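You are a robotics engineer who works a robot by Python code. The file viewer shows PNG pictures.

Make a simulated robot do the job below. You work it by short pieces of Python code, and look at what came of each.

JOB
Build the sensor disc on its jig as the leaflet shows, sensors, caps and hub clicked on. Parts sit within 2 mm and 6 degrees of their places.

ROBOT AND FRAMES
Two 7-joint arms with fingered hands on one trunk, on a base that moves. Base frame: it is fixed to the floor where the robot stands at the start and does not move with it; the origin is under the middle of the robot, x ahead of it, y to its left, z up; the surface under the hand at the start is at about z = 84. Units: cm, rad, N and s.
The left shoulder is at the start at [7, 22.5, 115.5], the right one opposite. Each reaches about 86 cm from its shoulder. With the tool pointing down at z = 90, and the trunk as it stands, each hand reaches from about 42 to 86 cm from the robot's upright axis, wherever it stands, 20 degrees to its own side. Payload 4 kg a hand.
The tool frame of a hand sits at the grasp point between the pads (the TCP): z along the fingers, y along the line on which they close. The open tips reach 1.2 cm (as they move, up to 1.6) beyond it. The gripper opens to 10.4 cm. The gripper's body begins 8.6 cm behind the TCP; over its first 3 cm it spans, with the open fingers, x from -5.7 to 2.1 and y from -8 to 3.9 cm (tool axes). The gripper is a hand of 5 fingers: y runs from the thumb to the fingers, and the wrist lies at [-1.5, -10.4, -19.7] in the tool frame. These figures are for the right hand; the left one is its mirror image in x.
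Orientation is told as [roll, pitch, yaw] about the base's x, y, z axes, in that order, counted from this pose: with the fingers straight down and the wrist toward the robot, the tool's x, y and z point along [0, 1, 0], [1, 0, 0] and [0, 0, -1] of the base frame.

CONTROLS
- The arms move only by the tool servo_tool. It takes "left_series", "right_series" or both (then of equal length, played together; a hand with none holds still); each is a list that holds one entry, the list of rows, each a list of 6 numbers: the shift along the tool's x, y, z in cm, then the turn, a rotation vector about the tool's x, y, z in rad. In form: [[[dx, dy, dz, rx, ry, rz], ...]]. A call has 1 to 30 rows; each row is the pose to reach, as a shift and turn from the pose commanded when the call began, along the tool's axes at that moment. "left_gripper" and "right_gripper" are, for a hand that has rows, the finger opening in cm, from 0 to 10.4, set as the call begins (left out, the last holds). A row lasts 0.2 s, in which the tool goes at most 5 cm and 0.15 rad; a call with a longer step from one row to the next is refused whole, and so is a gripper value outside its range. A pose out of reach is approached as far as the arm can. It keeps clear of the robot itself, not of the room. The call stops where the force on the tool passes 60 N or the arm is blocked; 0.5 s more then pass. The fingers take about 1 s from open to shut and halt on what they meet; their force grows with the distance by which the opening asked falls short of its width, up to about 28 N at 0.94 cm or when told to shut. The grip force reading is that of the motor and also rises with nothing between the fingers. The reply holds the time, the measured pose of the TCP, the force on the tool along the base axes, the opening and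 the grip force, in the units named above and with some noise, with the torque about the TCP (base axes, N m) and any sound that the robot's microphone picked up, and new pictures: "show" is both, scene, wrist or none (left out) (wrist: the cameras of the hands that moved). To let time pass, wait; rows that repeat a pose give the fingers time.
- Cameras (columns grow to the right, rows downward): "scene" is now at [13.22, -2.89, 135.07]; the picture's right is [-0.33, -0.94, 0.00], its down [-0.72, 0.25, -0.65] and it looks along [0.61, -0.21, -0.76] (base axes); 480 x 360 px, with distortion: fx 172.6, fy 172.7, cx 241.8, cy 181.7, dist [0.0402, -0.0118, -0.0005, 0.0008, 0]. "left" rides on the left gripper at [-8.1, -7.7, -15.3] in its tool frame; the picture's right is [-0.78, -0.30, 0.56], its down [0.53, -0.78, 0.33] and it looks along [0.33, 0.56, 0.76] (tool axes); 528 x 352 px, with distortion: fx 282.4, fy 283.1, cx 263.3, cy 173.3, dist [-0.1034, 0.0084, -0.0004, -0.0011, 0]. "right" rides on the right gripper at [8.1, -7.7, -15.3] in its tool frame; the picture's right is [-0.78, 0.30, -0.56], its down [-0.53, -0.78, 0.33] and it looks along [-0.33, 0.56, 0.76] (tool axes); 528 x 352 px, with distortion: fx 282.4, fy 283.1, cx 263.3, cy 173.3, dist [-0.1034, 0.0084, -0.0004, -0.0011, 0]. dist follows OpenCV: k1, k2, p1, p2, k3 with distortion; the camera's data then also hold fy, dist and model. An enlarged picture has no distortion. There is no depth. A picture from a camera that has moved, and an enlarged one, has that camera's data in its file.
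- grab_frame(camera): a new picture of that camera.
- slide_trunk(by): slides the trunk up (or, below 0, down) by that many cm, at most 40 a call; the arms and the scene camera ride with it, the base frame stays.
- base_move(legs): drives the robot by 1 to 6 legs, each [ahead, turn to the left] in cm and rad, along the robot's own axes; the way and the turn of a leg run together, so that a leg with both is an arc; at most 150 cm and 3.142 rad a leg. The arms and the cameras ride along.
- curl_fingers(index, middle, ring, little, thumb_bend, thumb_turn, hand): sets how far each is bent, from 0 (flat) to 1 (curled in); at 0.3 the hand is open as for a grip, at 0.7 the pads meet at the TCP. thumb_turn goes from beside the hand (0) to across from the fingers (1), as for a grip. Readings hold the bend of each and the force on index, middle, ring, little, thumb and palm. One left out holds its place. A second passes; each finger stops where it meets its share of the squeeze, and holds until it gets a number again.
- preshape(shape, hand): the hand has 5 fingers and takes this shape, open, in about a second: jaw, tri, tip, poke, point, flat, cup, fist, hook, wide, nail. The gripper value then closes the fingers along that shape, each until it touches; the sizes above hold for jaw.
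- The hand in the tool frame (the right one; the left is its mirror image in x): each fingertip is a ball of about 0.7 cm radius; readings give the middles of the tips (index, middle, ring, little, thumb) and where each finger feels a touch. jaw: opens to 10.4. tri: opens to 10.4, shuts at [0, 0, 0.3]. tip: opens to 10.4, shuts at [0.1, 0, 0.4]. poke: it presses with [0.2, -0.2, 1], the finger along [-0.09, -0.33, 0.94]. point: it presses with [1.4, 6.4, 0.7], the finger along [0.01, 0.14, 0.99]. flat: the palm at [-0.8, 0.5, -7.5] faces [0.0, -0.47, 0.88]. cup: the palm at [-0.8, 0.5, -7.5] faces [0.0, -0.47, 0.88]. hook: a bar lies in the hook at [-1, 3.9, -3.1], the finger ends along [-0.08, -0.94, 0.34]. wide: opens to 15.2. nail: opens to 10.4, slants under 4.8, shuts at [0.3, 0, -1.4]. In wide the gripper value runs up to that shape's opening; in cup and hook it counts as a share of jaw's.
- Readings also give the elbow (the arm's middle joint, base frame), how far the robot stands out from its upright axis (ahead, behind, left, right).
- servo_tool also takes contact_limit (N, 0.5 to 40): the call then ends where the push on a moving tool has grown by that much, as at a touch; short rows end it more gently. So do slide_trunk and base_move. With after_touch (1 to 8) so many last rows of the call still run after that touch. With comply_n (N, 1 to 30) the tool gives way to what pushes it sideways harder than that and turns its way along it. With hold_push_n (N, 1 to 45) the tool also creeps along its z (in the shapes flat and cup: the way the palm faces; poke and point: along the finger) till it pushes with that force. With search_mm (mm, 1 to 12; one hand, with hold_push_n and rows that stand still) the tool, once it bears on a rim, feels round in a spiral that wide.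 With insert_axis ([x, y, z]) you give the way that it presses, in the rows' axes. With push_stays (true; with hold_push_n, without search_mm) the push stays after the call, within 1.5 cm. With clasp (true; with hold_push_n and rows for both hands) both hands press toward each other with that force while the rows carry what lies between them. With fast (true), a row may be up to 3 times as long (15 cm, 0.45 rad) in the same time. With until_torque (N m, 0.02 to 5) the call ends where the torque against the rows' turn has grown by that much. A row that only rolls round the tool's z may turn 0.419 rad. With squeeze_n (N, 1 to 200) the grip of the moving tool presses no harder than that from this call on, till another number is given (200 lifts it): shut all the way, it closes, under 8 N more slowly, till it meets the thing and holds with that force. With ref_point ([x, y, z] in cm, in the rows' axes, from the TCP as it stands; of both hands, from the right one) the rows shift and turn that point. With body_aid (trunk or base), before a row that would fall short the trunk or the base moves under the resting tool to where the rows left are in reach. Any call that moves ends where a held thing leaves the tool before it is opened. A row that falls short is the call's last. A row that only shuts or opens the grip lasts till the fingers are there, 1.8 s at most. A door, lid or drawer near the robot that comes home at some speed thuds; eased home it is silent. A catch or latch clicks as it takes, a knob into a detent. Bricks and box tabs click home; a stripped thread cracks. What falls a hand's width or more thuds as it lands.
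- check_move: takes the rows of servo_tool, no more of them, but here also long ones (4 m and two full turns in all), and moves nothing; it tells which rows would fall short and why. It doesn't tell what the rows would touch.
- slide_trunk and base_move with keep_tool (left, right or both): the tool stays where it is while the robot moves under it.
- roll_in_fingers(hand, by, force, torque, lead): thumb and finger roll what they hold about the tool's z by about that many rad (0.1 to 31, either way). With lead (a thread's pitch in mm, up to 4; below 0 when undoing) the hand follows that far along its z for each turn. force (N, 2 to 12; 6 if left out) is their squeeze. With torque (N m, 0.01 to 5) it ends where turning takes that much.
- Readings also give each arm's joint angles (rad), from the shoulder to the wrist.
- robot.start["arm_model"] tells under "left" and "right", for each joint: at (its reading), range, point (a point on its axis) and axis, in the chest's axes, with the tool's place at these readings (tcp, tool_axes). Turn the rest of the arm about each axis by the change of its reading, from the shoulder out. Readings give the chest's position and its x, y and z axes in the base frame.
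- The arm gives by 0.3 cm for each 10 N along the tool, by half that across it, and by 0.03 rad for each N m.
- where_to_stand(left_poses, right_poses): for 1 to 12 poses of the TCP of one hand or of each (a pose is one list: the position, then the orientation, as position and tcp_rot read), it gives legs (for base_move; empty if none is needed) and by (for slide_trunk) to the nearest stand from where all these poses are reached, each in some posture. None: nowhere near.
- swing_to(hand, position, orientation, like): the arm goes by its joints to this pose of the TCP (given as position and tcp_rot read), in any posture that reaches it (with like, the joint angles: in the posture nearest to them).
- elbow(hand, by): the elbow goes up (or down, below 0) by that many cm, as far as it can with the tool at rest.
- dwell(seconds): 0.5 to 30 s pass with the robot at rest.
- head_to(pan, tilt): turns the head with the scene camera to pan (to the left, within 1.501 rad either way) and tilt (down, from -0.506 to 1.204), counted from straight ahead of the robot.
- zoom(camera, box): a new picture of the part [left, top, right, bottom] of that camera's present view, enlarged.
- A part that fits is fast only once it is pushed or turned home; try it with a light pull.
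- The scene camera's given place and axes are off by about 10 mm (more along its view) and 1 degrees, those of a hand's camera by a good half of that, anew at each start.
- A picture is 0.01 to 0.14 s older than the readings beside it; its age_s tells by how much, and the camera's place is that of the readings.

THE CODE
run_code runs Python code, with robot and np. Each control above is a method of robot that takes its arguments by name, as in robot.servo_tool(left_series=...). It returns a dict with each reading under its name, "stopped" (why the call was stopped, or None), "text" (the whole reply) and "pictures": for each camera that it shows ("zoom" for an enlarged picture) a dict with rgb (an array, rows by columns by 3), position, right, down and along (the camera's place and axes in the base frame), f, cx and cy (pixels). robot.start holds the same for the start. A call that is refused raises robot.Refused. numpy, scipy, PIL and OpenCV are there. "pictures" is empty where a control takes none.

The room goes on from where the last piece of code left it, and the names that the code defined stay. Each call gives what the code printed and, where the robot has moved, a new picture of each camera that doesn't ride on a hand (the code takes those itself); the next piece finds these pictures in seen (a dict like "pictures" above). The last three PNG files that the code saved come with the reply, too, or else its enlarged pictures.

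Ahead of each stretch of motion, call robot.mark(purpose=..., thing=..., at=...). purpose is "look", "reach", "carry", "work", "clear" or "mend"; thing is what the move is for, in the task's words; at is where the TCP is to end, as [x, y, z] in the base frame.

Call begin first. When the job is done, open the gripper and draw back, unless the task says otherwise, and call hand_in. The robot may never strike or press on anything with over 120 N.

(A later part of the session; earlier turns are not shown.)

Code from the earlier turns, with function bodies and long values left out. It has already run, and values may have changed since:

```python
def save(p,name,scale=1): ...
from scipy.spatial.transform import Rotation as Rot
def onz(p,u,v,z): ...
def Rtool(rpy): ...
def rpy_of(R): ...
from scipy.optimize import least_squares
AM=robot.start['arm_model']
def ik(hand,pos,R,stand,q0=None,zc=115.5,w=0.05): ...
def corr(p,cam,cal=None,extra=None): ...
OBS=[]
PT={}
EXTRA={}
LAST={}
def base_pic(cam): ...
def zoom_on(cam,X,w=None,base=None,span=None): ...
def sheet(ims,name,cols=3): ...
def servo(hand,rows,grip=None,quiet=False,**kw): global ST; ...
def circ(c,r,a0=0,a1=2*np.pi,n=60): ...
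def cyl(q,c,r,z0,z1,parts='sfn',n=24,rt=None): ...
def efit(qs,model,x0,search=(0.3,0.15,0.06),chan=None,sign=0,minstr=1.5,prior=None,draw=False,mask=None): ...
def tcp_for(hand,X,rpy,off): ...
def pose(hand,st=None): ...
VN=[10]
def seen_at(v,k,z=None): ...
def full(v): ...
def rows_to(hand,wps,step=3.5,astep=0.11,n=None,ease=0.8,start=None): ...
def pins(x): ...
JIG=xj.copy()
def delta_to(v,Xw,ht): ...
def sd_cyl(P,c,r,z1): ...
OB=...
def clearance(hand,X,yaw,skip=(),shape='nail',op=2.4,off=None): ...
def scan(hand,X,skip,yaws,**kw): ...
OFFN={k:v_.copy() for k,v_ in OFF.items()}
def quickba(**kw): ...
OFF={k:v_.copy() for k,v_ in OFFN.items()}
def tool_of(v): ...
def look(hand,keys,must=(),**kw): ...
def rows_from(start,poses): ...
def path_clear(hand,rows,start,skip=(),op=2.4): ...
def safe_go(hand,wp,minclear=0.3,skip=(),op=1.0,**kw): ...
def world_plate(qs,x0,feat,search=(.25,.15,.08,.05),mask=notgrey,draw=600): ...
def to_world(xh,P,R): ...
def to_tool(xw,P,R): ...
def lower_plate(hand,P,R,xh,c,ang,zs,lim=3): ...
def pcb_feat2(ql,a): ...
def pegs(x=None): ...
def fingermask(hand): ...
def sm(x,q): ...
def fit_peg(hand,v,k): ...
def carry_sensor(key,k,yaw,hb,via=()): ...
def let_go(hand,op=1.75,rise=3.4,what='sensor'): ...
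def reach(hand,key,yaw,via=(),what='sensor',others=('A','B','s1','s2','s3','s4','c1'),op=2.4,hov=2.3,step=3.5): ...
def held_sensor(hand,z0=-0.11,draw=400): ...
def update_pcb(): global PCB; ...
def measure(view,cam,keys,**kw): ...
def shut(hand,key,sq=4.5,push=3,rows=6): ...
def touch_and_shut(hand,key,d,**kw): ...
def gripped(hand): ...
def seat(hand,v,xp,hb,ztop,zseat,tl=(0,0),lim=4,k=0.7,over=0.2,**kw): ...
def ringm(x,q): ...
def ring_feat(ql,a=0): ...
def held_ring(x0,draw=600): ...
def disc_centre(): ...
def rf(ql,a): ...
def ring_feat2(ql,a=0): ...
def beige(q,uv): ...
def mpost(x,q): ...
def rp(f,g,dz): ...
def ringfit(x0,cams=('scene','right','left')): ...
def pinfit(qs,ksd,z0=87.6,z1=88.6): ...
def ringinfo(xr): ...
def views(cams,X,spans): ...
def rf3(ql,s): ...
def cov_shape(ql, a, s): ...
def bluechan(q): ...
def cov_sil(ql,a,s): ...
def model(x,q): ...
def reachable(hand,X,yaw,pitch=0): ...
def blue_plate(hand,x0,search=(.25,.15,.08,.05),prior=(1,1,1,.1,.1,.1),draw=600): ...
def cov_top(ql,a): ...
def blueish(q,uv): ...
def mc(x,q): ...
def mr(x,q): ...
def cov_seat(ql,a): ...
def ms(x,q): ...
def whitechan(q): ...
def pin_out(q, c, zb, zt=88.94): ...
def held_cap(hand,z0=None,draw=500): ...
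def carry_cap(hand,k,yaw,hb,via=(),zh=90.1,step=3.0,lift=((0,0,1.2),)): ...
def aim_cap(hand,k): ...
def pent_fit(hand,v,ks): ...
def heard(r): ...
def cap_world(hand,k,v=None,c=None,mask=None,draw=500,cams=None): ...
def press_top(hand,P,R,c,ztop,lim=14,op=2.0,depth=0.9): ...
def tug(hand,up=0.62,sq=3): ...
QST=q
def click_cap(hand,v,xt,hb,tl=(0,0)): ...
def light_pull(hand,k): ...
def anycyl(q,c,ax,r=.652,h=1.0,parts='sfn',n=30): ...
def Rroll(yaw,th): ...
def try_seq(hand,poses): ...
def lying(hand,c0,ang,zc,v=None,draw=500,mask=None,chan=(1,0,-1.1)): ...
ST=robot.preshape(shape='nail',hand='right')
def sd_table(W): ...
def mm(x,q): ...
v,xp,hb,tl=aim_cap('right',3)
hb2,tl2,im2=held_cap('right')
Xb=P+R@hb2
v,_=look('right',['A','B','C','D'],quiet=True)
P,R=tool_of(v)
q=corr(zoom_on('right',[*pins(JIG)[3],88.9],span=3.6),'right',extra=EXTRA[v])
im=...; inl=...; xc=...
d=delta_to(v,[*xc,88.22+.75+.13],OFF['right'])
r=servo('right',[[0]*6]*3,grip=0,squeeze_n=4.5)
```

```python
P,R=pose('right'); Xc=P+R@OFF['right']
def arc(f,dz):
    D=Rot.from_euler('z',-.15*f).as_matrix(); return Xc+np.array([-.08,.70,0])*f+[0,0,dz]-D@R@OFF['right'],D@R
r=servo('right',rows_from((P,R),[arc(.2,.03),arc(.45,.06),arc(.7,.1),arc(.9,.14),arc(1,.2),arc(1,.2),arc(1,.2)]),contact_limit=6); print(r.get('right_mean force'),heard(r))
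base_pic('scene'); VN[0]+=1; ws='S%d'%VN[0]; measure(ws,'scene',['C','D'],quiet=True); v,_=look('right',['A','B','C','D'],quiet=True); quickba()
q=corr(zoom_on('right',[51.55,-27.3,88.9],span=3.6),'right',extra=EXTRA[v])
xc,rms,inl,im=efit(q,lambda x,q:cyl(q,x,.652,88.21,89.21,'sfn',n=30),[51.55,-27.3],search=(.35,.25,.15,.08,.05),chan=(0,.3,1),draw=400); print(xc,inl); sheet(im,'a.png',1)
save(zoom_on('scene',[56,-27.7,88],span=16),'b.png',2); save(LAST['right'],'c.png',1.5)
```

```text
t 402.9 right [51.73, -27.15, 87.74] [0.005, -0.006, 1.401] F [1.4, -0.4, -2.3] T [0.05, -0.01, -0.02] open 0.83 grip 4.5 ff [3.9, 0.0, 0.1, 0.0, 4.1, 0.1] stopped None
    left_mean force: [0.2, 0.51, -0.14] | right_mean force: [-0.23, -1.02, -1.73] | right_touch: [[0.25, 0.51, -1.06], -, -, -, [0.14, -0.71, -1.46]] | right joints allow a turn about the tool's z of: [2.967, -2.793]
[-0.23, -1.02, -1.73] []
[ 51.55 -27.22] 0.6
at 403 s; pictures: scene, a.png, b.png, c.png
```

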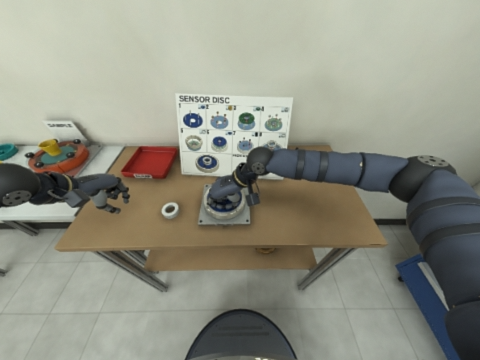

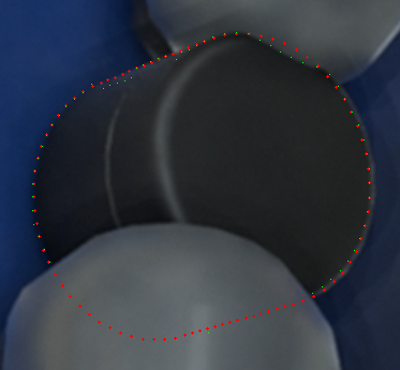

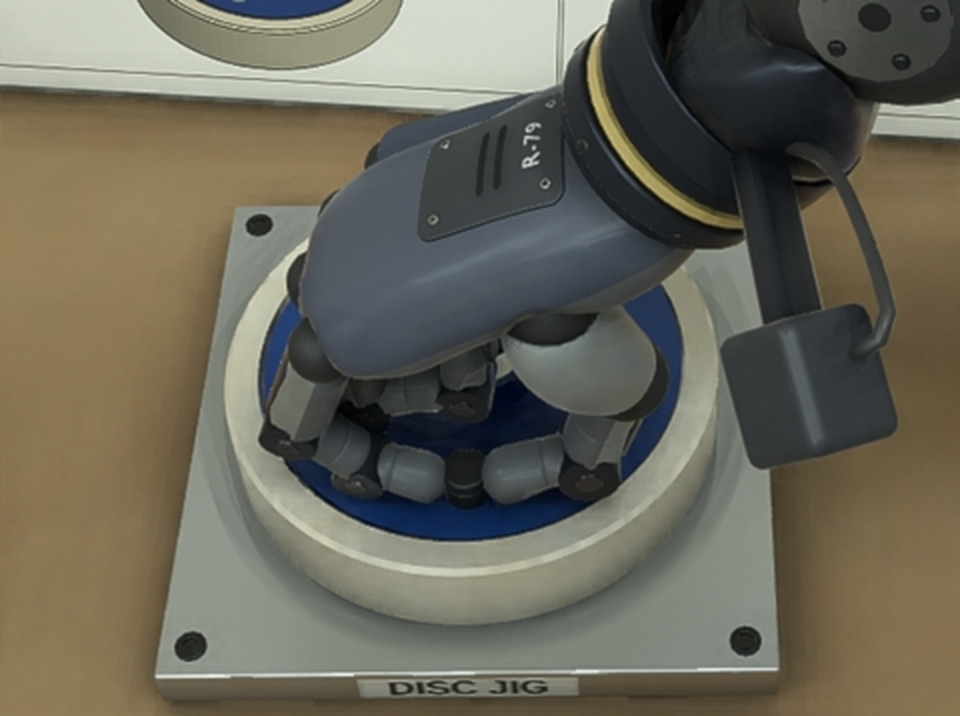

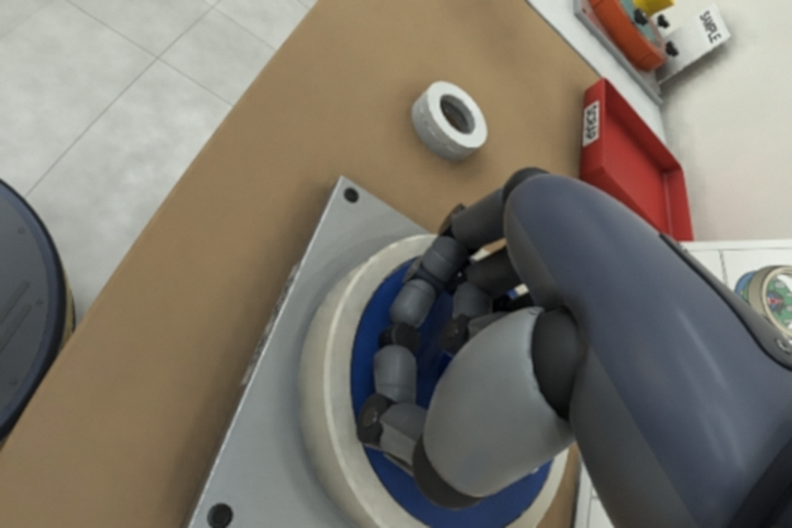

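```python
r=let_go('right',op=2.2,rise=3.6,what='cap')
base_pic('scene'); VN[0]+=1; ws='S%d'%VN[0]; measure(ws,'scene',['A','C','D'],quiet=True); v,_=look('right',['A','B','C','D'],quiet=True); quickba()
JIG[:3]=[56.03,-27.65,.53]
OB['P4']=lambda P:sd_cyl(P,pins(JIG)[3],.66,89.25)
save(zoom_on('scene',[56,-27.7,88],span=16),'b.png',2); save(LAST['right'],'c.png',1.5)
print('stand corner',onz(QST,825/2,297/2,84.1),onz(QST,180/2,652/2,84.1))
p5=tcp_for('right',[*PT['c5'][:2],84.75],[0,0,.68],OFFN['right']); R4=Rroll(0.05,-.1); p4=np.array([*PT['c4'][:2],84.94])-R4@np.array([.03,-.08,.35])
r=robot.where_to_stand(right_poses=[[*p5,0,0,.68],[*p4,*rpy_of(R4)],[59.3,-30.9,87.6,0,0,.8],[55,-23.3,89.5,0,0,.3]],left_poses=[[55.1,-8.8,85.5,0,0,-.5],[56,-27.7,89.8,0,0,-.7]]); print(r['text'])
```

```text
stand corner [ 83.86 -55.57  84.1 ] [ 64.89 -51.78  84.1 ]
legs: [[15.0, 0.0], [0.0, 0.262]]
by: 0.0
at 405 s; pictures: scene, b.png, c.png
```

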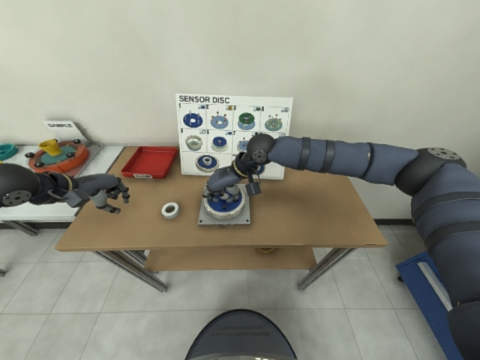

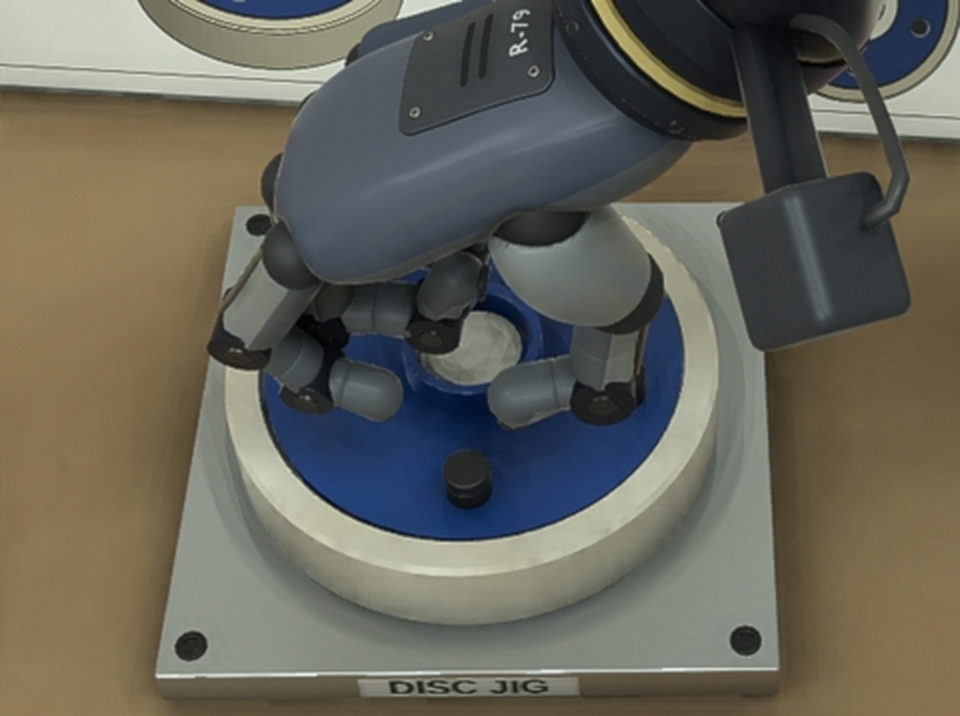

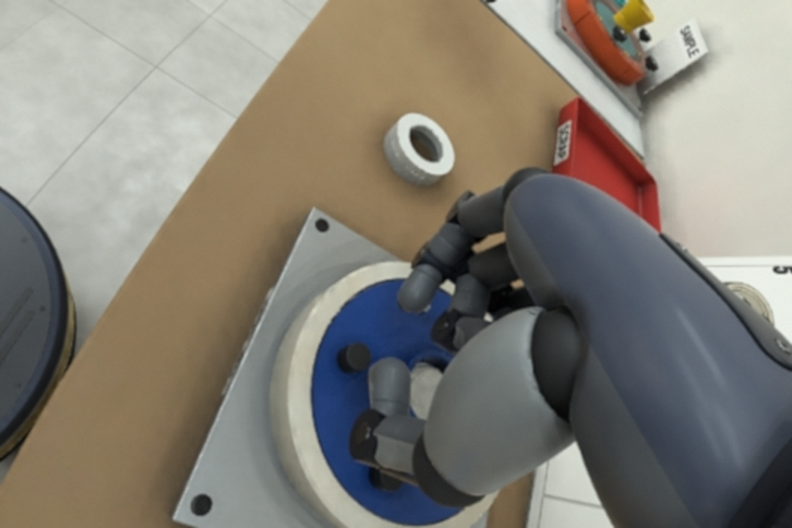

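```python
qR=np.array(ST['right_joint angles']); qL=np.array(ST['left_joint angles']); print(np.array(AM['right']['range']).round(2).tolist())
tests=[('right','c5',p5,Rtool([0,0,.68])),('right','c5h',p5+[0,0,3],Rtool([0,0,.68])),('right','c4',p4,R4),('right','P2',[59.3,-30.9,87.6],Rtool([0,0,.8])),('right','P5',[55,-23.3,89.5],Rtool([0,0,.5])),('left','hub',[55.1,-8.8,85.5],Rtool([0,0,-.6])),('left','jig',[56,-27.7,89.8],Rtool([0,0,-.7]))]
for fw in (0,6,8,10):
    st=(5.0+fw*.994,-26.95-fw*.109,-.109); o=[]
    for h,nm,p,R_ in tests:
        q,e,m=ik(h,p,R_,st,q0=[1.3,.8,-1.5,1.2,1.5,-1.1,0.],zc=116.2); o.append('%s e%.1f el%.2f m%.2f'%(nm,e,q[3],m.min()))
    print(fw,' | '.join(o))
scan('right',[*PT['c5'][:2],84.75],['c5'],np.arange(.5,.95,.05))
for th in (0,-.08,-.15):
    print(th,['%.2f:%.1f%s'%((y,)+clearance('right',[*PT['c4'][:2],84.94],rpy_of(Rroll(y,th)),['c4','c5'],shape='tip',op=2.2,off=np.array([.03,-.08,.35]))) for y in (-.15,-.05,.05,.15,.25)])
```

```text
[[-1.15, 2.97], [-0.4, 2.57], [-2.57, 2.57], [0.03, 2.51], [-2.86, 2.86], [-2.01, 2.01], [-3.0, 3.0]]
0 c5 e3.5 el0.13 m0.09 | c5h e3.1 el0.13 m0.09 | c4 e2.2 el0.13 m0.09 | P2 e0.0 el1.68 m0.83 | P5 e0.0 el1.80 m0.66 | hub e0.0 el2.12 m0.40 | jig e0.0 el2.00 m0.52
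6 c5 e0.0 el0.47 m0.43 | c5h e0.0 el0.56 m0.52 | c4 e0.0 el0.72 m0.68 | P2 e0.0 el1.91 m0.60 | P5 e0.0 el1.99 m0.52 | hub e0.0 el2.31 m0.20 | jig e0.0 el2.21 m0.31
8 c5 e0.0 el0.73 m0.69 | c5h e0.0 el0.78 m0.75 | c4 e0.0 el0.90 m0.86 | P2 e0.0 el1.98 m0.53 | P5 e0.0 el2.05 m0.47 | hub e0.0 el2.38 m0.14 | jig e0.0 el2.27 m0.24
10 c5 e0.0 el0.90 m0.87 | c5h e0.0 el0.95 m0.92 | c4 e0.0 el1.04 m1.01 | P2 e0.0 el2.05 m0.47 | P5 e0.0 el2.10 m0.41 | hub e0.0 el2.44 m0.08 | jig e0.0 el2.34 m0.18
0.5:-0.4 leaflet  0.6:-0.6 leaflet  0.6:-0.7 leaflet  0.7:-0.9 leaflet  0.7:-1.1 leaflet  0.8:-1.2 leaflet  0.8:-1.3 leaflet  0.9:-1.4 leaflet  0.9:-1.6 leaflet
0 ['-0.15:-3.0leaflet', '-0.05:-2.1leaflet', '0.05:-1.1leaflet', '0.15:0.0leaflet', '0.25:0.4wall']
-0.08 ['-0.15:-1.7leaflet', '-0.05:-0.7leaflet', '0.05:0.3leaflet', '0.15:0.6wall', '0.25:0.2wall']
-0.15 ['-0.15:-0.4leaflet', '-0.05:0.5leaflet', '0.05:0.8wall', '0.15:0.5wall', '0.25:0.1wall']
at 405 s; pictures: none, as the robot has not moved
```

```python
def sd_leaf2(P):
    n=np.array([.9805,-.1966]); t=np.array([.1966,.9805]); d=P[:,:2]-PT['lfL'][:2]; s=(d@n-0.5*(P[:,2]-84.4))*0.894; side=[d@t,-(P[:,:2]-PT['lfR'][:2])@t]
    f=lambda Q:np.linalg.norm(np.maximum(Q,0),axis=1)+np.minimum(Q.max(1),0)
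    return np.minimum(f(np.stack([-s,s-.5,*side,P[:,2]-111.3],1)),f(np.stack([-(d@n),d@n-19.4,*side,P[:,2]-84.4],1)))
OB['leaflet']=sd_leaf2
scan('right',[*PT['c5'][:2],84.75],['c5'],np.arange(.5,.95,.05),op=2.3)
for th in (-.08,-.15):
    print(th,['%.2f:%.1f%s'%((y,)+clearance('right',[*PT['c4'][:2],84.94],rpy_of(Rroll(y,th)),['c4','c5'],shape='tip',op=2.2,off=np.array([.03,-.08,.35]))) for y in (-.05,.05,.1,.15,.25)])
P,R=pose('right'); robot.mark(purpose='reach',thing='cap',at=list(p5.round(1)))
ST=robot.base_move(legs=[[7,0]]); print(ST['text'])
base_pic('scene'); VN[0]+=1; ws='S%d'%VN[0]; ims=measure(ws,'scene',['C','D','c4','c5']); quickba(); print(EXTRA[ws]); save(LAST['scene'],'a.png',2)
```

```text
0.5:-0.1 leaflet  0.6:0.4 leaflet  0.6:1.0 leaflet  0.7:0.9 leaflet  0.7:0.7 leaflet  0.8:0.6 leaflet  0.8:0.4 leaflet  0.9:0.2 leaflet  0.9:0.1 leaflet
-0.08 ['-0.05:-0.4leaflet', '0.05:0.3leaflet', '0.10:0.8wall', '0.15:0.6wall', '0.25:0.2wall']
-0.15 ['-0.05:0.7leaflet', '0.05:0.8wall', '0.10:0.7wall', '0.15:0.5wall', '0.25:0.1wall']
time: 406.7
left_position: [59.87, 1.07, 93.84]
left_tcp_rot: [-0.006, 0.009, -0.4]
left_force: [0.6, 0.5, -0.4]
left_wrist_torque: [-0.01, 0.04, -0.05]
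left_opening: 1.8
left_grasp_force: 0.1
left_shape: tip
left_bend: [0.62, 0.93, 0.95, 0.96, 0.62, 1.0]
left_finger forces: [0.0, 0.0, 0.0, 0.1, 0.1, 0.0]
left_fingertips: [[0.0, 1.72, 0.43], [0.89, -0.38, -4.75], [2.45, -0.78, -5.46], [3.59, -0.79, -6.09], [-0.07, -1.72, 0.27]]
left_joint angles: [1.452, 1.571, -1.553, 2.222, 1.239, -0.901, 0.469]
left_elbow: [27.1, 25.88, 116.32]
right_position: [59.0, -28.05, 91.1]
right_tcp_rot: [0.005, -0.004, 1.403]
right_force: [0.7, -0.6, 0.6]
right_wrist_torque: [0.01, 0.04, 0.02]
right_opening: 2.13
right_grasp_force: 0.0
right_shape: nail
right_bend: [0.72, 0.93, 0.95, 0.96, 0.5, 1.0]
right_finger forces: [0.0, 0.0, 0.0, 0.0, 0.1, 0.0]
right_fingertips: [[0.21, 1.91, -1.23], [-0.83, -0.38, -4.8], [-2.45, -0.75, -5.48], [-3.67, -0.84, -6.25], [0.24, -1.8, -1.45]]
right_joint angles: [1.445, 0.45, -1.583, 1.754, 1.607, -0.892, -0.262]
right_elbow: [45.08, -66.73, 112.83]
trunk travel left (down, up): [-66.0, 28.0]
robot x, y, heading: [11.72, -27.81, -0.11]
stands out: [53.1, 27.0, 62.2, 41.0]
chest position: [12.43, -27.76, 116.52]
chest axes: [[0.994, -0.1092, -0.0031], [0.1092, 0.994, -0.0002], [0.0031, -0.0002, 1.0]]
head pan, tilt: [-0.002, 0.852]
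S117 C [ 47.56 -34.43   0.44] d [-0.01 -0.01] rms 0.008 inl 1.00
S117 D [ 49.29 -19.31   0.44] d [-0.01 -0.01] rms 0.008 inl 1.00
S117 c4 [ 84.11 -63.78   0.64] d [0.72 0.1 ] rms 0.013 inl 0.25
S117 c5 [ 82.04 -59.08   0.64] d [0. 0.] rms 9.000 inl 0.00
[ 0.  0.  0.  0. -0.  0.]
at 407 s; pictures: scene, a.png
```

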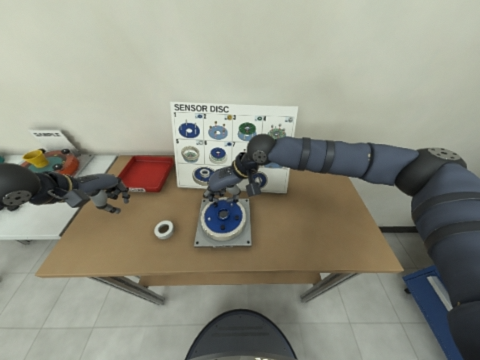

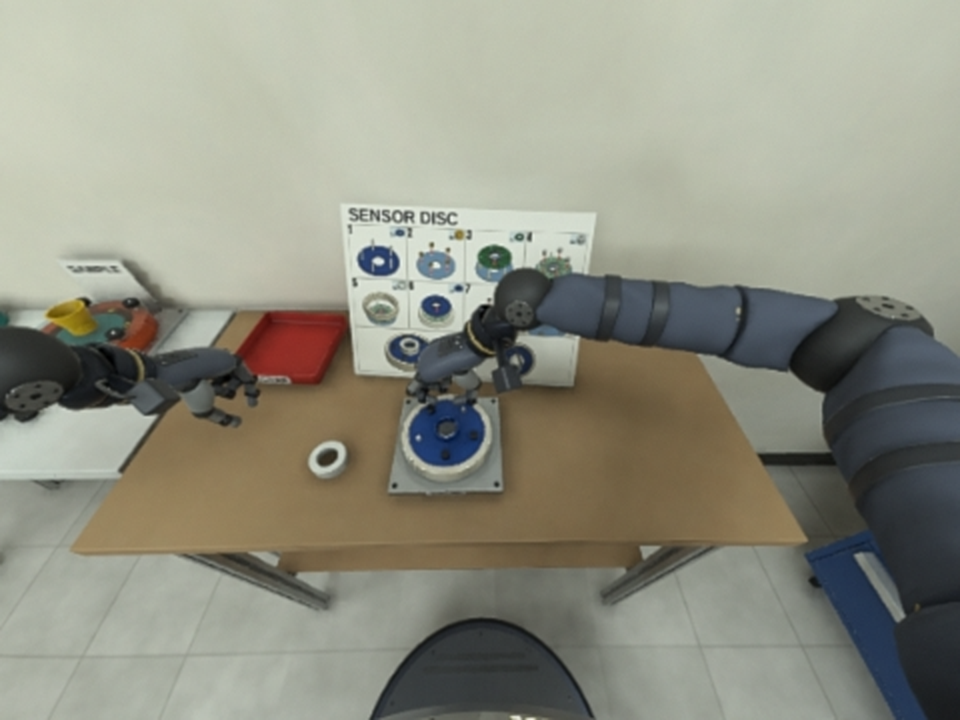

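```python
OBS[:]=[o for o in OBS if not(o[0]==ws and o[1] in('c4','c5'))]
y5=0.65; h5=tcp_for('right',[*PT['c5'][:2],84.75+2.0],[0,0,y5],OFF['right'])
wp=[(np.array([58.5,-45,92.0]),[0,0,1.15]),(np.array([65,-61,91]),[0,0,.85]),(np.array([77.5,-63,88.5]),[0,0,.68]),(h5+[-.5,-.9,1.2],[0,0,y5]),(h5,[0,0,y5])]
rows=rows_to('right',wp); path_clear('right',rows,pose('right'),op=2.3); print(robot.check_move(right_series=[rows.round(5).tolist()])['text'])
print(reachable('right',[*PT['c5'][:2],84.75],y5))
```

```text
1:2.8P1 2:3.0collar 3:3.2collar 4:3.5P2 5:4.1P2 6:4.7ring 7:6.4ring 8:7.1leaflet 9:5.8leaflet 10:4.5leaflet 11:4.2leaflet 12:3.8leaflet 13:4.0leaflet 14:5.1leaflet 15:6.5leaflet 16:5.3c5 17:4.0c5 18:2.6wall 19:1.6wall 20:1.2wall 21:1.1wall
every row is in reach
right fingertips at the last pose, as now bent (base frame): [[83.5, -58.0, 86.8], [82.3, -60.2, 90.3], [83.0, -61.7, 91.0], [83.6, -62.6, 91.7], [80.5, -60.2, 87.0]]
ok
at 407 s; pictures: scene
```

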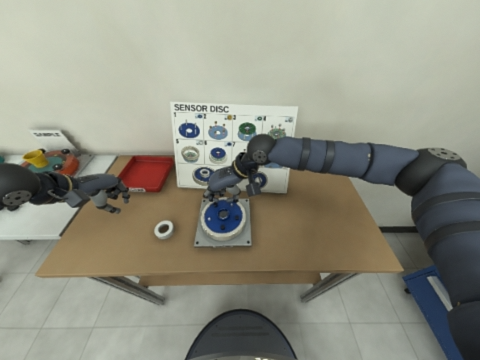

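```python
wp=[(np.array([58.5,-45,92.0]),[0,0,1.15]),(np.array([65,-61,91]),[0,0,.85]),(np.array([76,-63,88.5]),[0,0,.68]),(h5+[-1.8,-1.2,.6],[0,0,y5])]
r=safe_go('right',wp,op=2.3,grip=2.3,hold=1)
v,ims=look('right',['c4'],must=['c5']); quickba(); print(PT['c5'],seen_at(v,'c5')); save(LAST['right'],'a.png',2); sheet(ims,'b.png',2)
base_pic('scene'); save(zoom_on('scene',[84,-60,88],span=20),'c.png',2)
```

```text
20 rows; least clearance (1.61, 'c5', 20)
t 411.1 right [80.4, -60.52, 85.95] [0.004, 0.0, 0.649] F [0.3, 0.1, 0.6] T [-0.04, 0.01, 0.01] open 2.22 grip 0.0 ff [0.1, 0.0, 0.0, 0.0, 0.0, 0.1] stopped None
    right joints allow a turn about the tool's z of: [2.269, -0.349]
R118 c5 [ 81.83 -59.03   0.63] d [-0.2   0.05] rms 0.010 inl 0.82
R118 c4 [ 85.21 -68.26   5.27] d [ 1.82 -4.39] rms 0.005 inl 0.08
[ 82.01 -59.08  85.02] [ 81.83 -59.03  85.02]
at 411 s; pictures: scene, a.png, b.png, c.png
```

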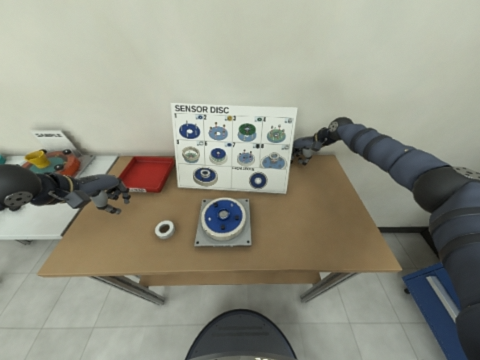

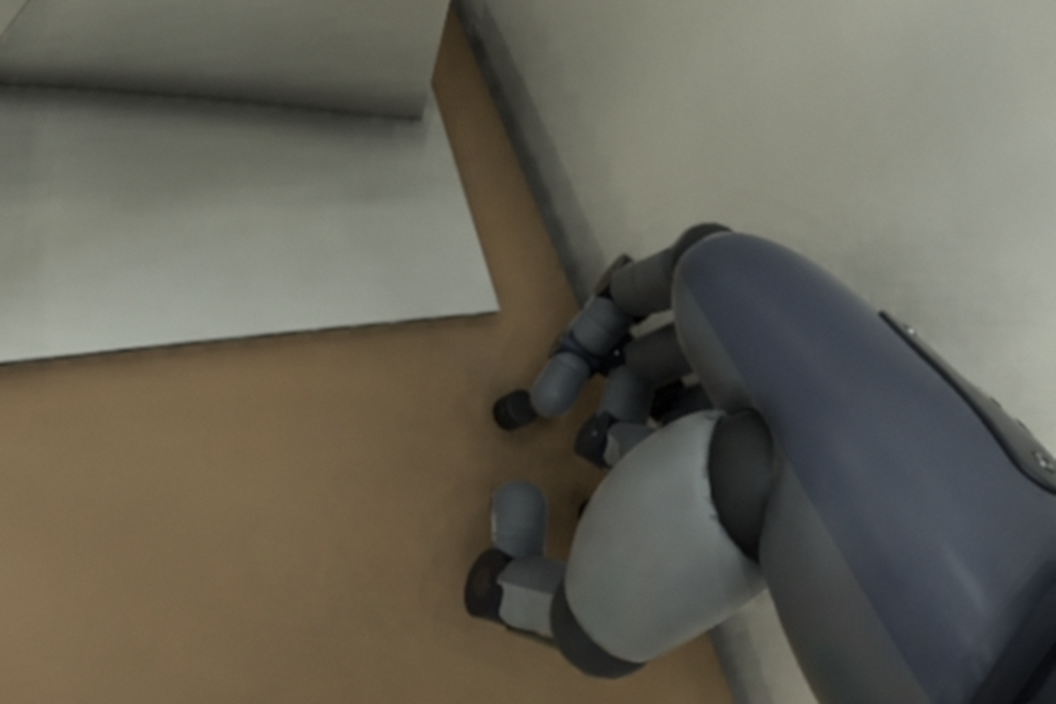

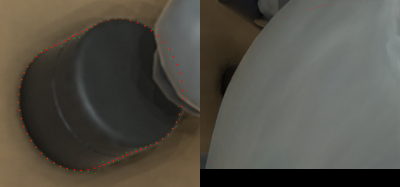

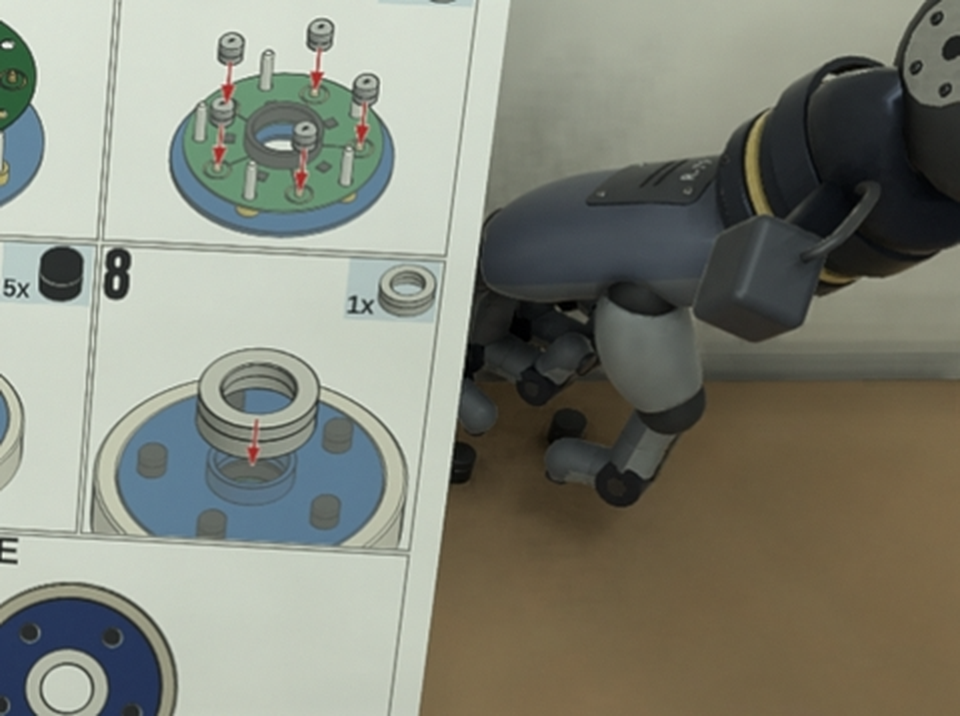

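```python
d=delta_to(v,[*seen_at(v,'c5')[:2],84.75],OFF['right']); print(d)
rows=[[d[0]*a,d[1]*a,z,0,0,0] for a,z in ((.2,.1),(.42,.25),(.64,.45),(.85,.75),(.97,1.15),(1,1.6),(1,d[2]-.5))]+[[d[0],d[1],d[2]+z,0,0,0] for z in (-.3,-.1,.1,.3,.5)]
r=servo('right',rows,contact_limit=2)
r=shut('right','c5',sq=5,push=3)
base_pic('right'); hb,tl,im=held_cap('right'); sheet(im,'a.png',1); print(gripped('right')); save(LAST['right'],'b.png',1.5)
```

```text
[-0.09  2.19  2.76]
t 414.1 right [82.19, -59.22, 83.31] [0.002, -0.001, 0.649] F [0.1, -0.8, -0.2] T [-0.02, -0.01, 0.01] open 2.32 grip 0.1 ff [0.3, 0.0, 0.0, 0.0, 0.0, 0.0] stopped stopped in row 12 (right hand): the force on the tool changed by as much as was asked; the commanded pose now lies on the row's line, as far along as the tool got
    right joints allow a turn about the tool's z of: [1.92, -0.175] | stopped in row 12 (right hand): the force on the tool changed by as much as was asked; the commanded pose now lies on the row's line, as far along as the tool got
TCP [ 82.02 -59.26  83.24] off-centre [-0.12  0.09] touch None True
t 415.8 right [82.2, -59.11, 83.29] [0.0, -0.006, 0.65] F [-0.8, 1.3, 3.3] T [0.08, -0.04, 0.03] open 0.9 grip 4.6 ff [7.9, 0.0, 0.1, 0.0, 4.8, 0.1] stopped None
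    left_mean force: [0.03, 0.01, -0.03] | right_mean force: [0.15, 0.3, 1.72] | right_touch: [[0.33, 0.91, -0.9], -, -, -, [0.29, -0.74, -1.47]] | right joints allow a turn about the tool's z of: [1.92, -0.175]
held cap [-0.121, 0.314, 1.72, -0.015, 0.015, 0.641] rms 0.002 inl 0.44
True
at 416 s; pictures: scene, a.png, b.png
```

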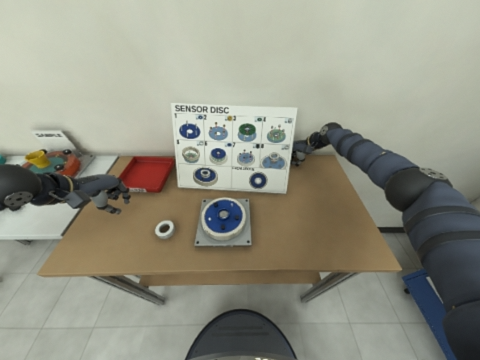

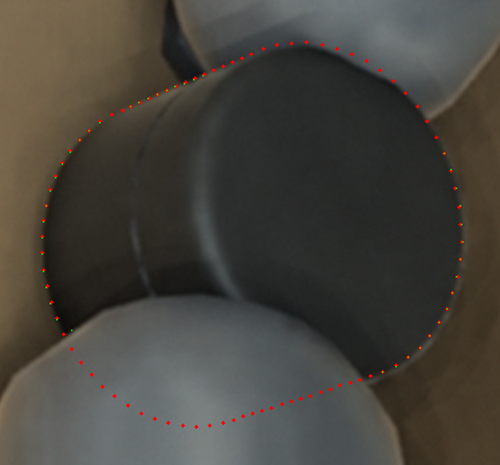

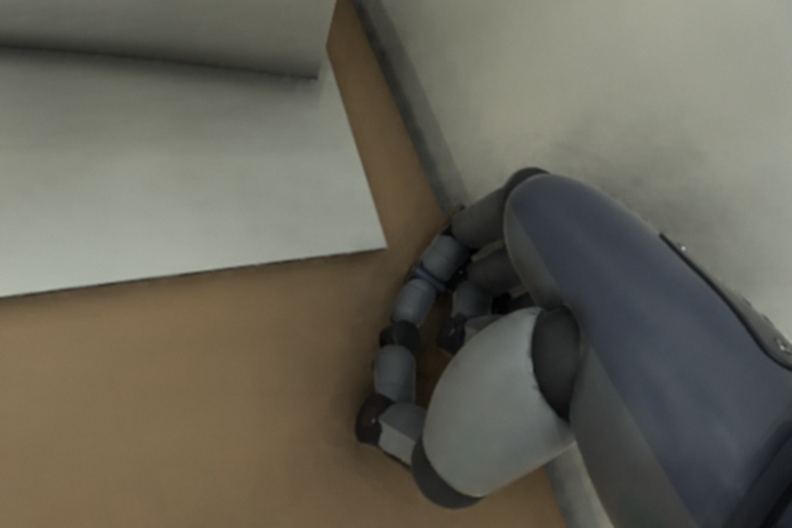

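```python
base_pic('scene'); VN[0]+=1; ws='S%d'%VN[0]; measure(ws,'scene',['A','B','C','D'],quiet=True); quickba()
def scene_jig(ws,caps,pins_):
    out=[]
    for k in caps:
        q=corr(zoom_on('scene',[*pins(JIG)[k],88.9]),'scene',extra=EXTRA[ws])
        x,rms,inl,im=efit(q,lambda x,q:cyl(q,x,.652,88.21,89.21,'sfn',n=30),pins(JIG)[k],search=(.35,.25,.15,.08,.05),chan=(0,.3,1)); out.append((k,x)); print('cap',k,(x-pins(JIG)[k]).round(3),round(inl,2))
    for k in pins_:
        q=corr(zoom_on('scene',[*pins(JIG)[k],88.7]),'scene',extra=EXTRA[ws])
        x,rms,inl,_=efit(q,lambda x,q:pin_out(q,x[:2],88.16,88.96),pins(JIG)[k],search=(.25,.15,.08,.05),chan=(1,0,0)); out.append((k,x)); print('pin',k,(x-pins(JIG)[k]).round(3),round(inl,2))
    s=least_squares(lambda y:np.concatenate([pins([*y,JIG[3]])[k]-x for k,x in out]),JIG[:3],loss='cauchy',f_scale=.03); print('jig',s.x.round(3),np.abs(s.fun).max().round(3))
    qS=corr(zoom_on('scene',[56,-27.7,87.5],span=16),'scene',extra=EXTRA[ws]); x,rms,inl,im=efit([qS],mr,JIG[:2],search=(.25,.12,.08,.05),draw=600,mask=beige); print('ring',x.round(3),round(inl,2)); save(qS,'c.png',2)
    return s.x
JIG[:3]=scene_jig(ws,[0,2,3],[1,4])
OB.pop('c5',None); P,R=pose('right')
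scan('right',[*pins(JIG)[1],88.97],['P2','ring'],np.arange(.5,1.2,.1),op=2.0)
via=[(P+[-2.5,-1.8,3.0],R),(np.array([73,-63,89]),[0,0,.72]),(np.array([63,-59,91.3]),[0,0,.8]),(np.array([58,-44,92.0]),[0,0,.82])]
r=carry_cap('right',1,0.82,hb,via=via,zh=90.35,step=3.4,lift=((-.1,-.1,1.1),))
v,xp,hb,tl=aim_cap('right',1); pp=pent_fit('right',v,[4]); print(pp[1],xp,pins(JIG)[1])
```

```text
cap 0 [0.02 0.03] 0.88
cap 2 [ 0.04 -0.01] 1.0
cap 3 [ 0.   -0.04] 0.97
pin 1 [-0.    0.03] 0.79
pin 4 [-0.06  0.01] 0.95
jig [ 56.03 -27.65   0.54] 0.04
ring [ 55.97 -27.61] 0.72
0.5:0.5 P3  0.6:0.9 P3  0.7:1.2 P3  0.8:1.6 P3  0.9:1.5 P1  1.0:1.1 P1  1.1:0.8 P1
21 rows; least clearance (1.19, 'leaflet', 1)
t 420.4 right [59.92, -30.75, 89.46] [-0.002, 0.001, 0.812] F [0.3, 0.1, 0.3] T [-0.03, -0.01, 0.0] open 0.83 grip 5.0 ff [3.8, 0.0, 0.0, 0.1, 3.7, 0.1] stopped None
    right_touch: [[0.31, 0.52, -1.27], -, -, -, [0.3, -0.78, -1.42]] | right joints allow a turn about the tool's z of: [2.443, -3.316]
held cap [-0.148, 0.32, 1.72, -0.004, 0.02, 0.639] rms 0.005 inl 0.36
pin [ 59.43 -30.61] d [0.   0.01] rms 0.011 inl 0.97
cap bottom [ 59.51 -30.6   90.16] True
4 [-0.04  0.03] 0.71
jig [ 56.   -27.61   0.54] res 0.0
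[ 59.41 -30.57] [ 59.43 -30.61] [ 59.42 -30.62]
at 420 s; pictures: scene, c.png, a.png, b.png
```

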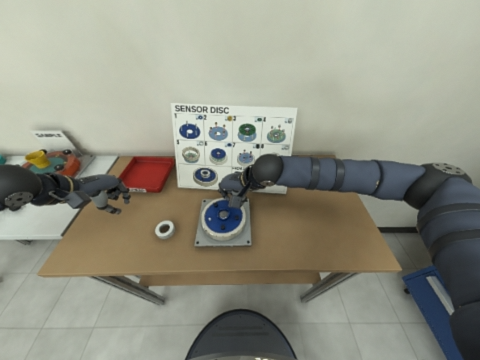

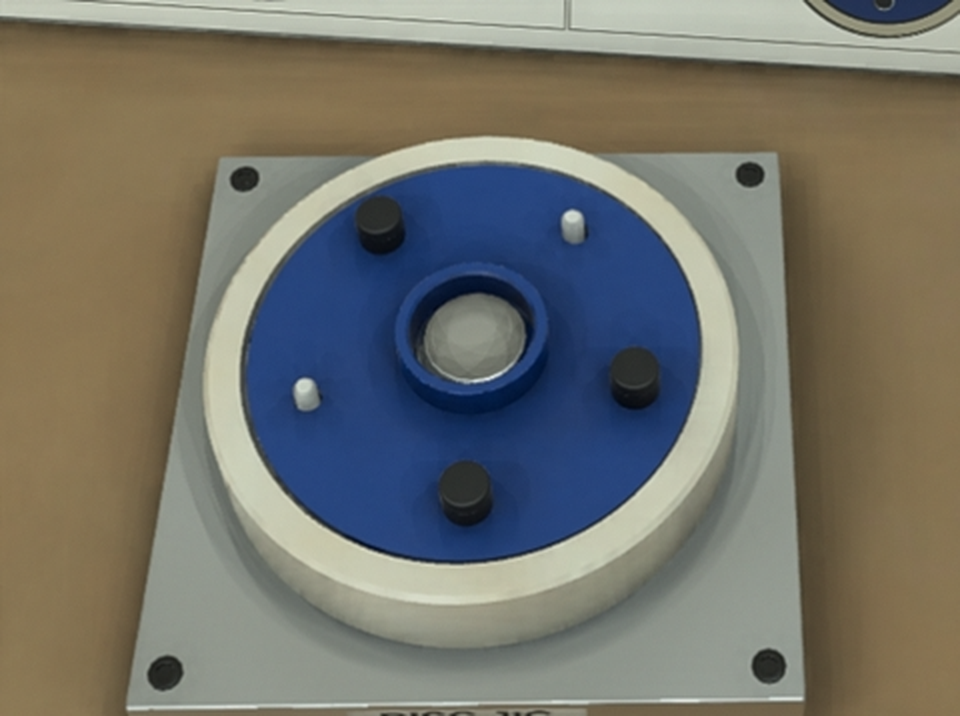

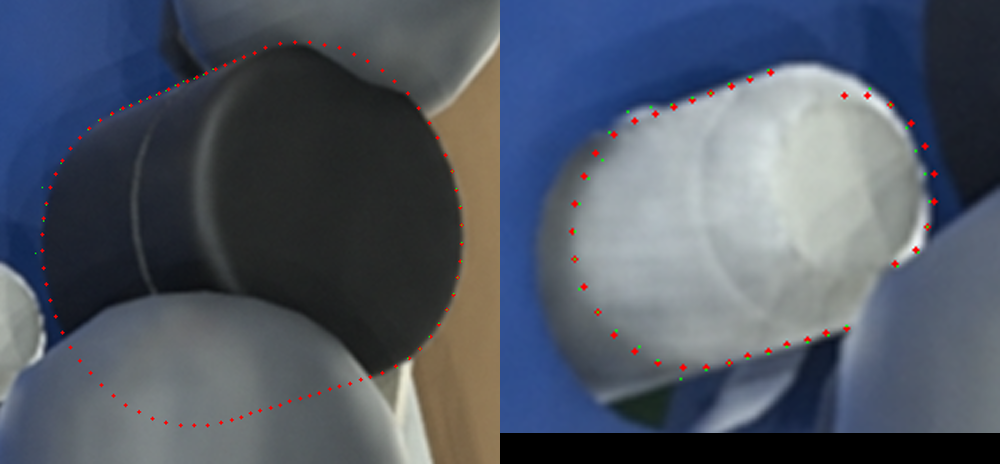

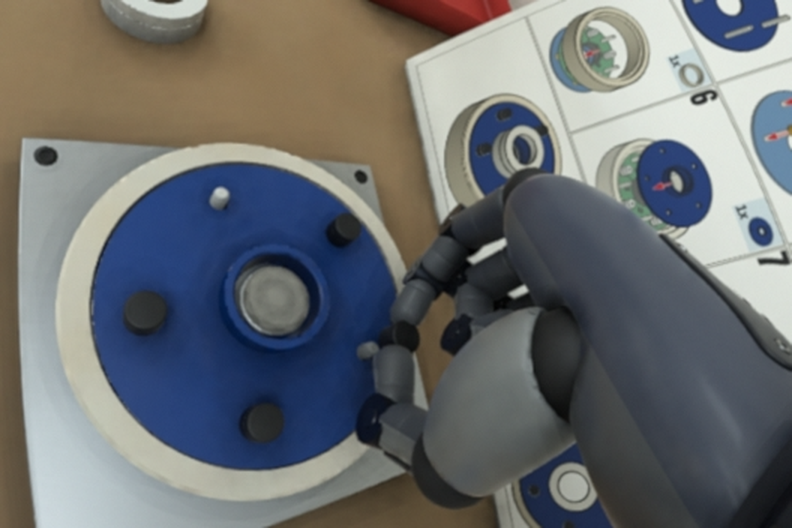

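```python
xt=np.array([59.42,-30.60])
r=seat('right',v,xt,hb,88.96,88.45,tl=(0,0),lim=3,over=0.05); print(heard(r))
v,_=look('right',['A','B','C','D'],quiet=True); quickba(); hb2,tl2,im2=held_cap('right'); P,R=tool_of(v); Xb=P+R@hb2; print(Xb); sheet(im2,'a.png',1)
assert Xb[2]<88.6 and np.abs(tl2).max()<.1 and np.linalg.norm(hb2-hb)<.15
robot.mark(purpose='work',thing='cap',at=list((P+[0,0,.9]).round(1)))
r=press_top('right',P,R,(xt+Xb[:2])/2,89.46,lim=16,op=1.9,depth=1.0)
base_pic('right'); save(zoom_on('right',[*xt,89.0],span=6),'b.png',1.5); print(pose('right')[0])
```

```text
t 422.5 right [59.77, -30.68, 87.79] [-0.002, 0.001, 0.815] F [0.6, -0.7, 1.8] T [0.02, -0.01, 0.01] open 0.83 grip 5.2 ff [4.6, 0.1, 0.0, 0.1, 4.7, 0.0] stopped None
    right_touch: [[0.26, 0.46, -1.32], -, -, -, [0.41, -0.84, -1.39]] | right joints allow a turn about the tool's z of: [2.443, -3.316]
bottom at [ 59.47 -30.65  88.48] over the seat by 0.03 (reading 0.06)
[]
held cap [-0.14, 0.312, 1.72, 0.002, 0.017, 0.652] rms 0.008 inl 0.32
[ 59.47 -30.62  88.52]
shut to 0.01 [0.55, 0.39, -1.29] [0.31, -0.67, -1.5]
t 428.3 right [59.87, -30.73, 88.66] [0.008, -0.006, 0.815] F [-0.7, -0.9, 14.9] T [0.03, -0.01, 0.02] open 0.01 grip 8.8 ff [30.0, 0.0, 0.0, 0.1, 0.0, 0.0] stopped None
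    right_touch: [[0.34, -0.04, -1.02], -, -, -, -] | right joints allow a turn about the tool's z of: [2.443, -3.316]
[]
[ 59.63 -30.69  88.55]
at 428 s; pictures: scene, a.png, b.png
```

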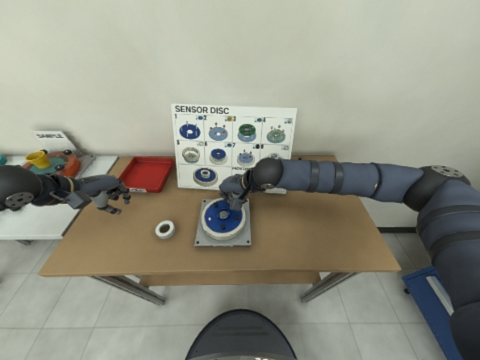

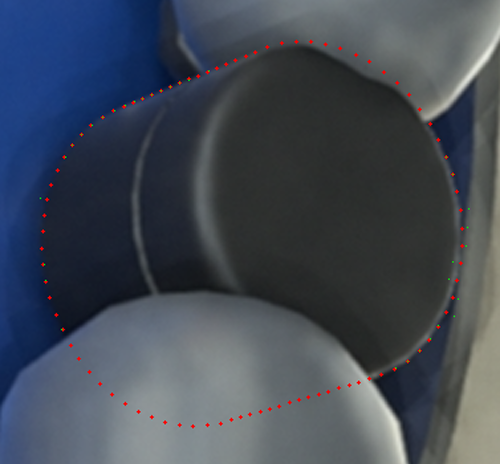

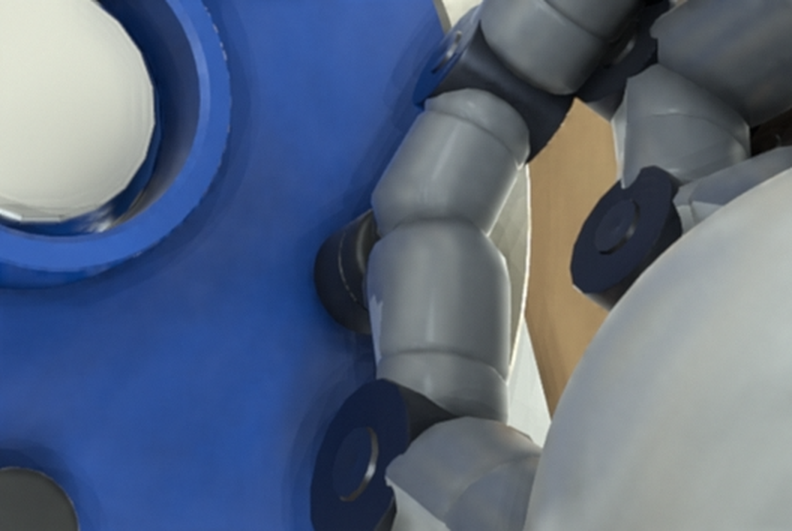

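```python
v,_=look('right',['A','B','C','D'],quiet=True); quickba(); pp=pent_fit('right',v,[4])
q=corr(zoom_on('right',[*xt,88.7],span=3.6),'right',extra=EXTRA[v])
def foot(q,c,z):
    d=np.array(c)-q['position'][:2]; az=np.arctan2(d[1],d[0]); return circ([*c,z],.65,az+np.pi-1.3,az+np.pi+.5,30)
for z0 in (88.22,88.45):
    x,rms,inl,im=efit(q,lambda x,q:foot(q,xt,x[0]),[z0],search=(.25,.15,.08,.05),chan=(0,.3,1),draw=500); print(x,inl)
sheet(im,'a.png',1); print(tool_of(v)[0])
base_pic('scene'); save(zoom_on('scene',[*xt,88.7]),'b.png',2); save(q,'c.png',1.5)
```

```text
4 [-0.01 -0.01] 0.84
jig [ 56.02 -27.65   0.54] res 0.0
[88.37] 0.9666666666666667
[88.37] 0.9666666666666667
[ 59.72 -30.67  88.61]
at 428 s; pictures: a.png, b.png, c.png
```

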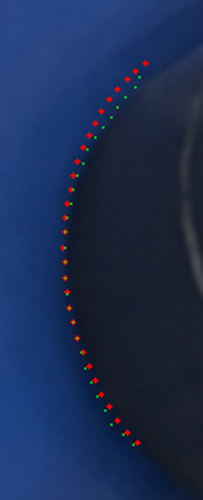

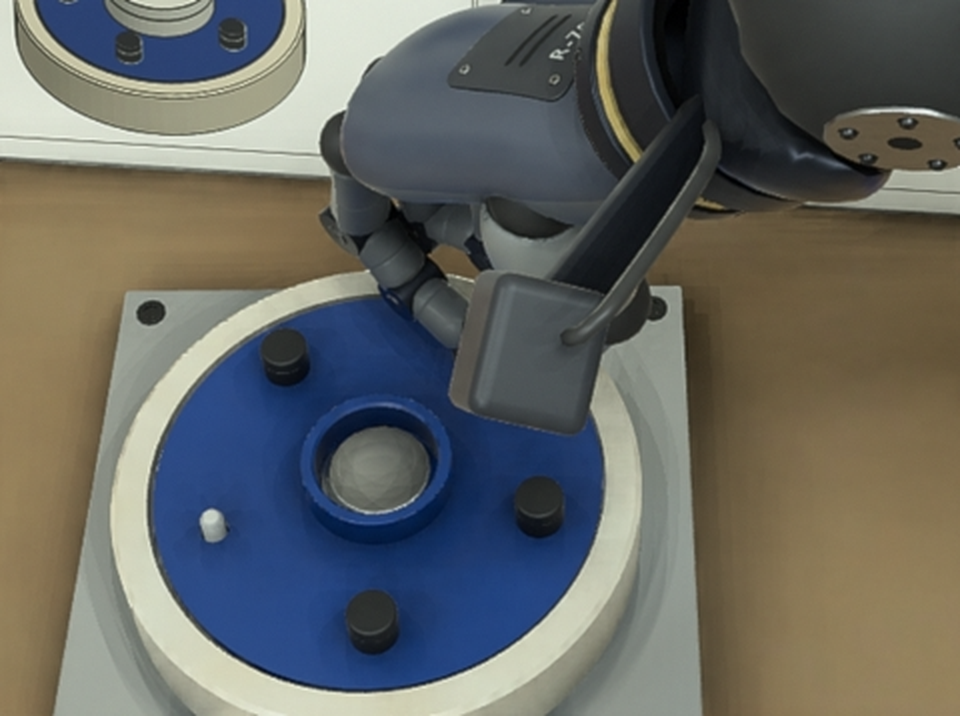

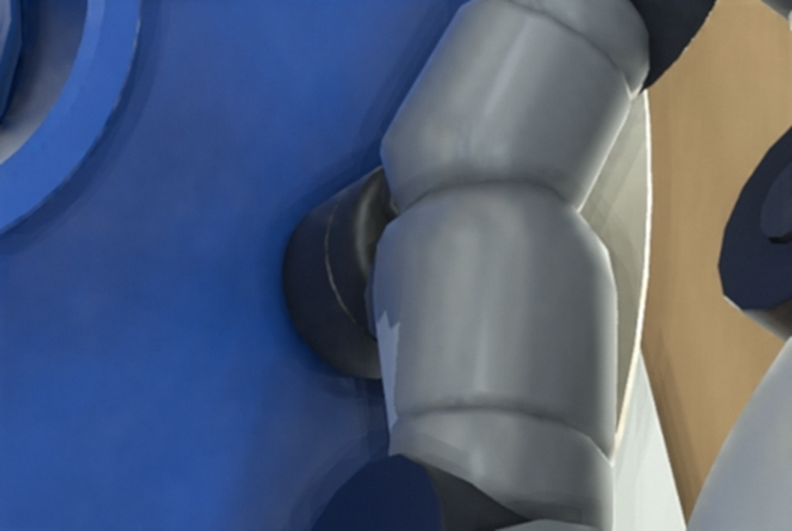

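```python
r=servo('right',[[0,0,z,0,0,0] for z in (.1,.2,.3,.38)],contact_limit=7); print(heard(r))
v,_=look('right',['A','B','C','D'],quiet=True); quickba()
q=corr(zoom_on('right',[*xt,88.7],span=3.6),'right',extra=EXTRA[v])
x,rms,inl,im=efit(q,lambda x,q:foot(q,xt,x[0]),[88.3],search=(.25,.15,.08,.05),chan=(0,.3,1),draw=500); print(x,inl,tool_of(v)[0]); save(q,'c.png',1.5)
```

```text
t 429.3 right [59.83, -30.74, 88.43] [0.006, -0.01, 0.817] F [0.6, -0.9, 18.6] T [0.07, 0.04, -0.01] open 0.01 grip 9.0 ff [34.9, 0.0, 0.0, 0.0, 0.0, 0.1] stopped None
    right_touch: [[0.27, 0.02, -0.98], -, -, -, -] | right joints allow a turn about the tool's z of: [2.443, -3.316]
[]
[88.39] 1.0 [ 59.74 -30.67  88.55]
at 429 s; pictures: scene, c.png
```

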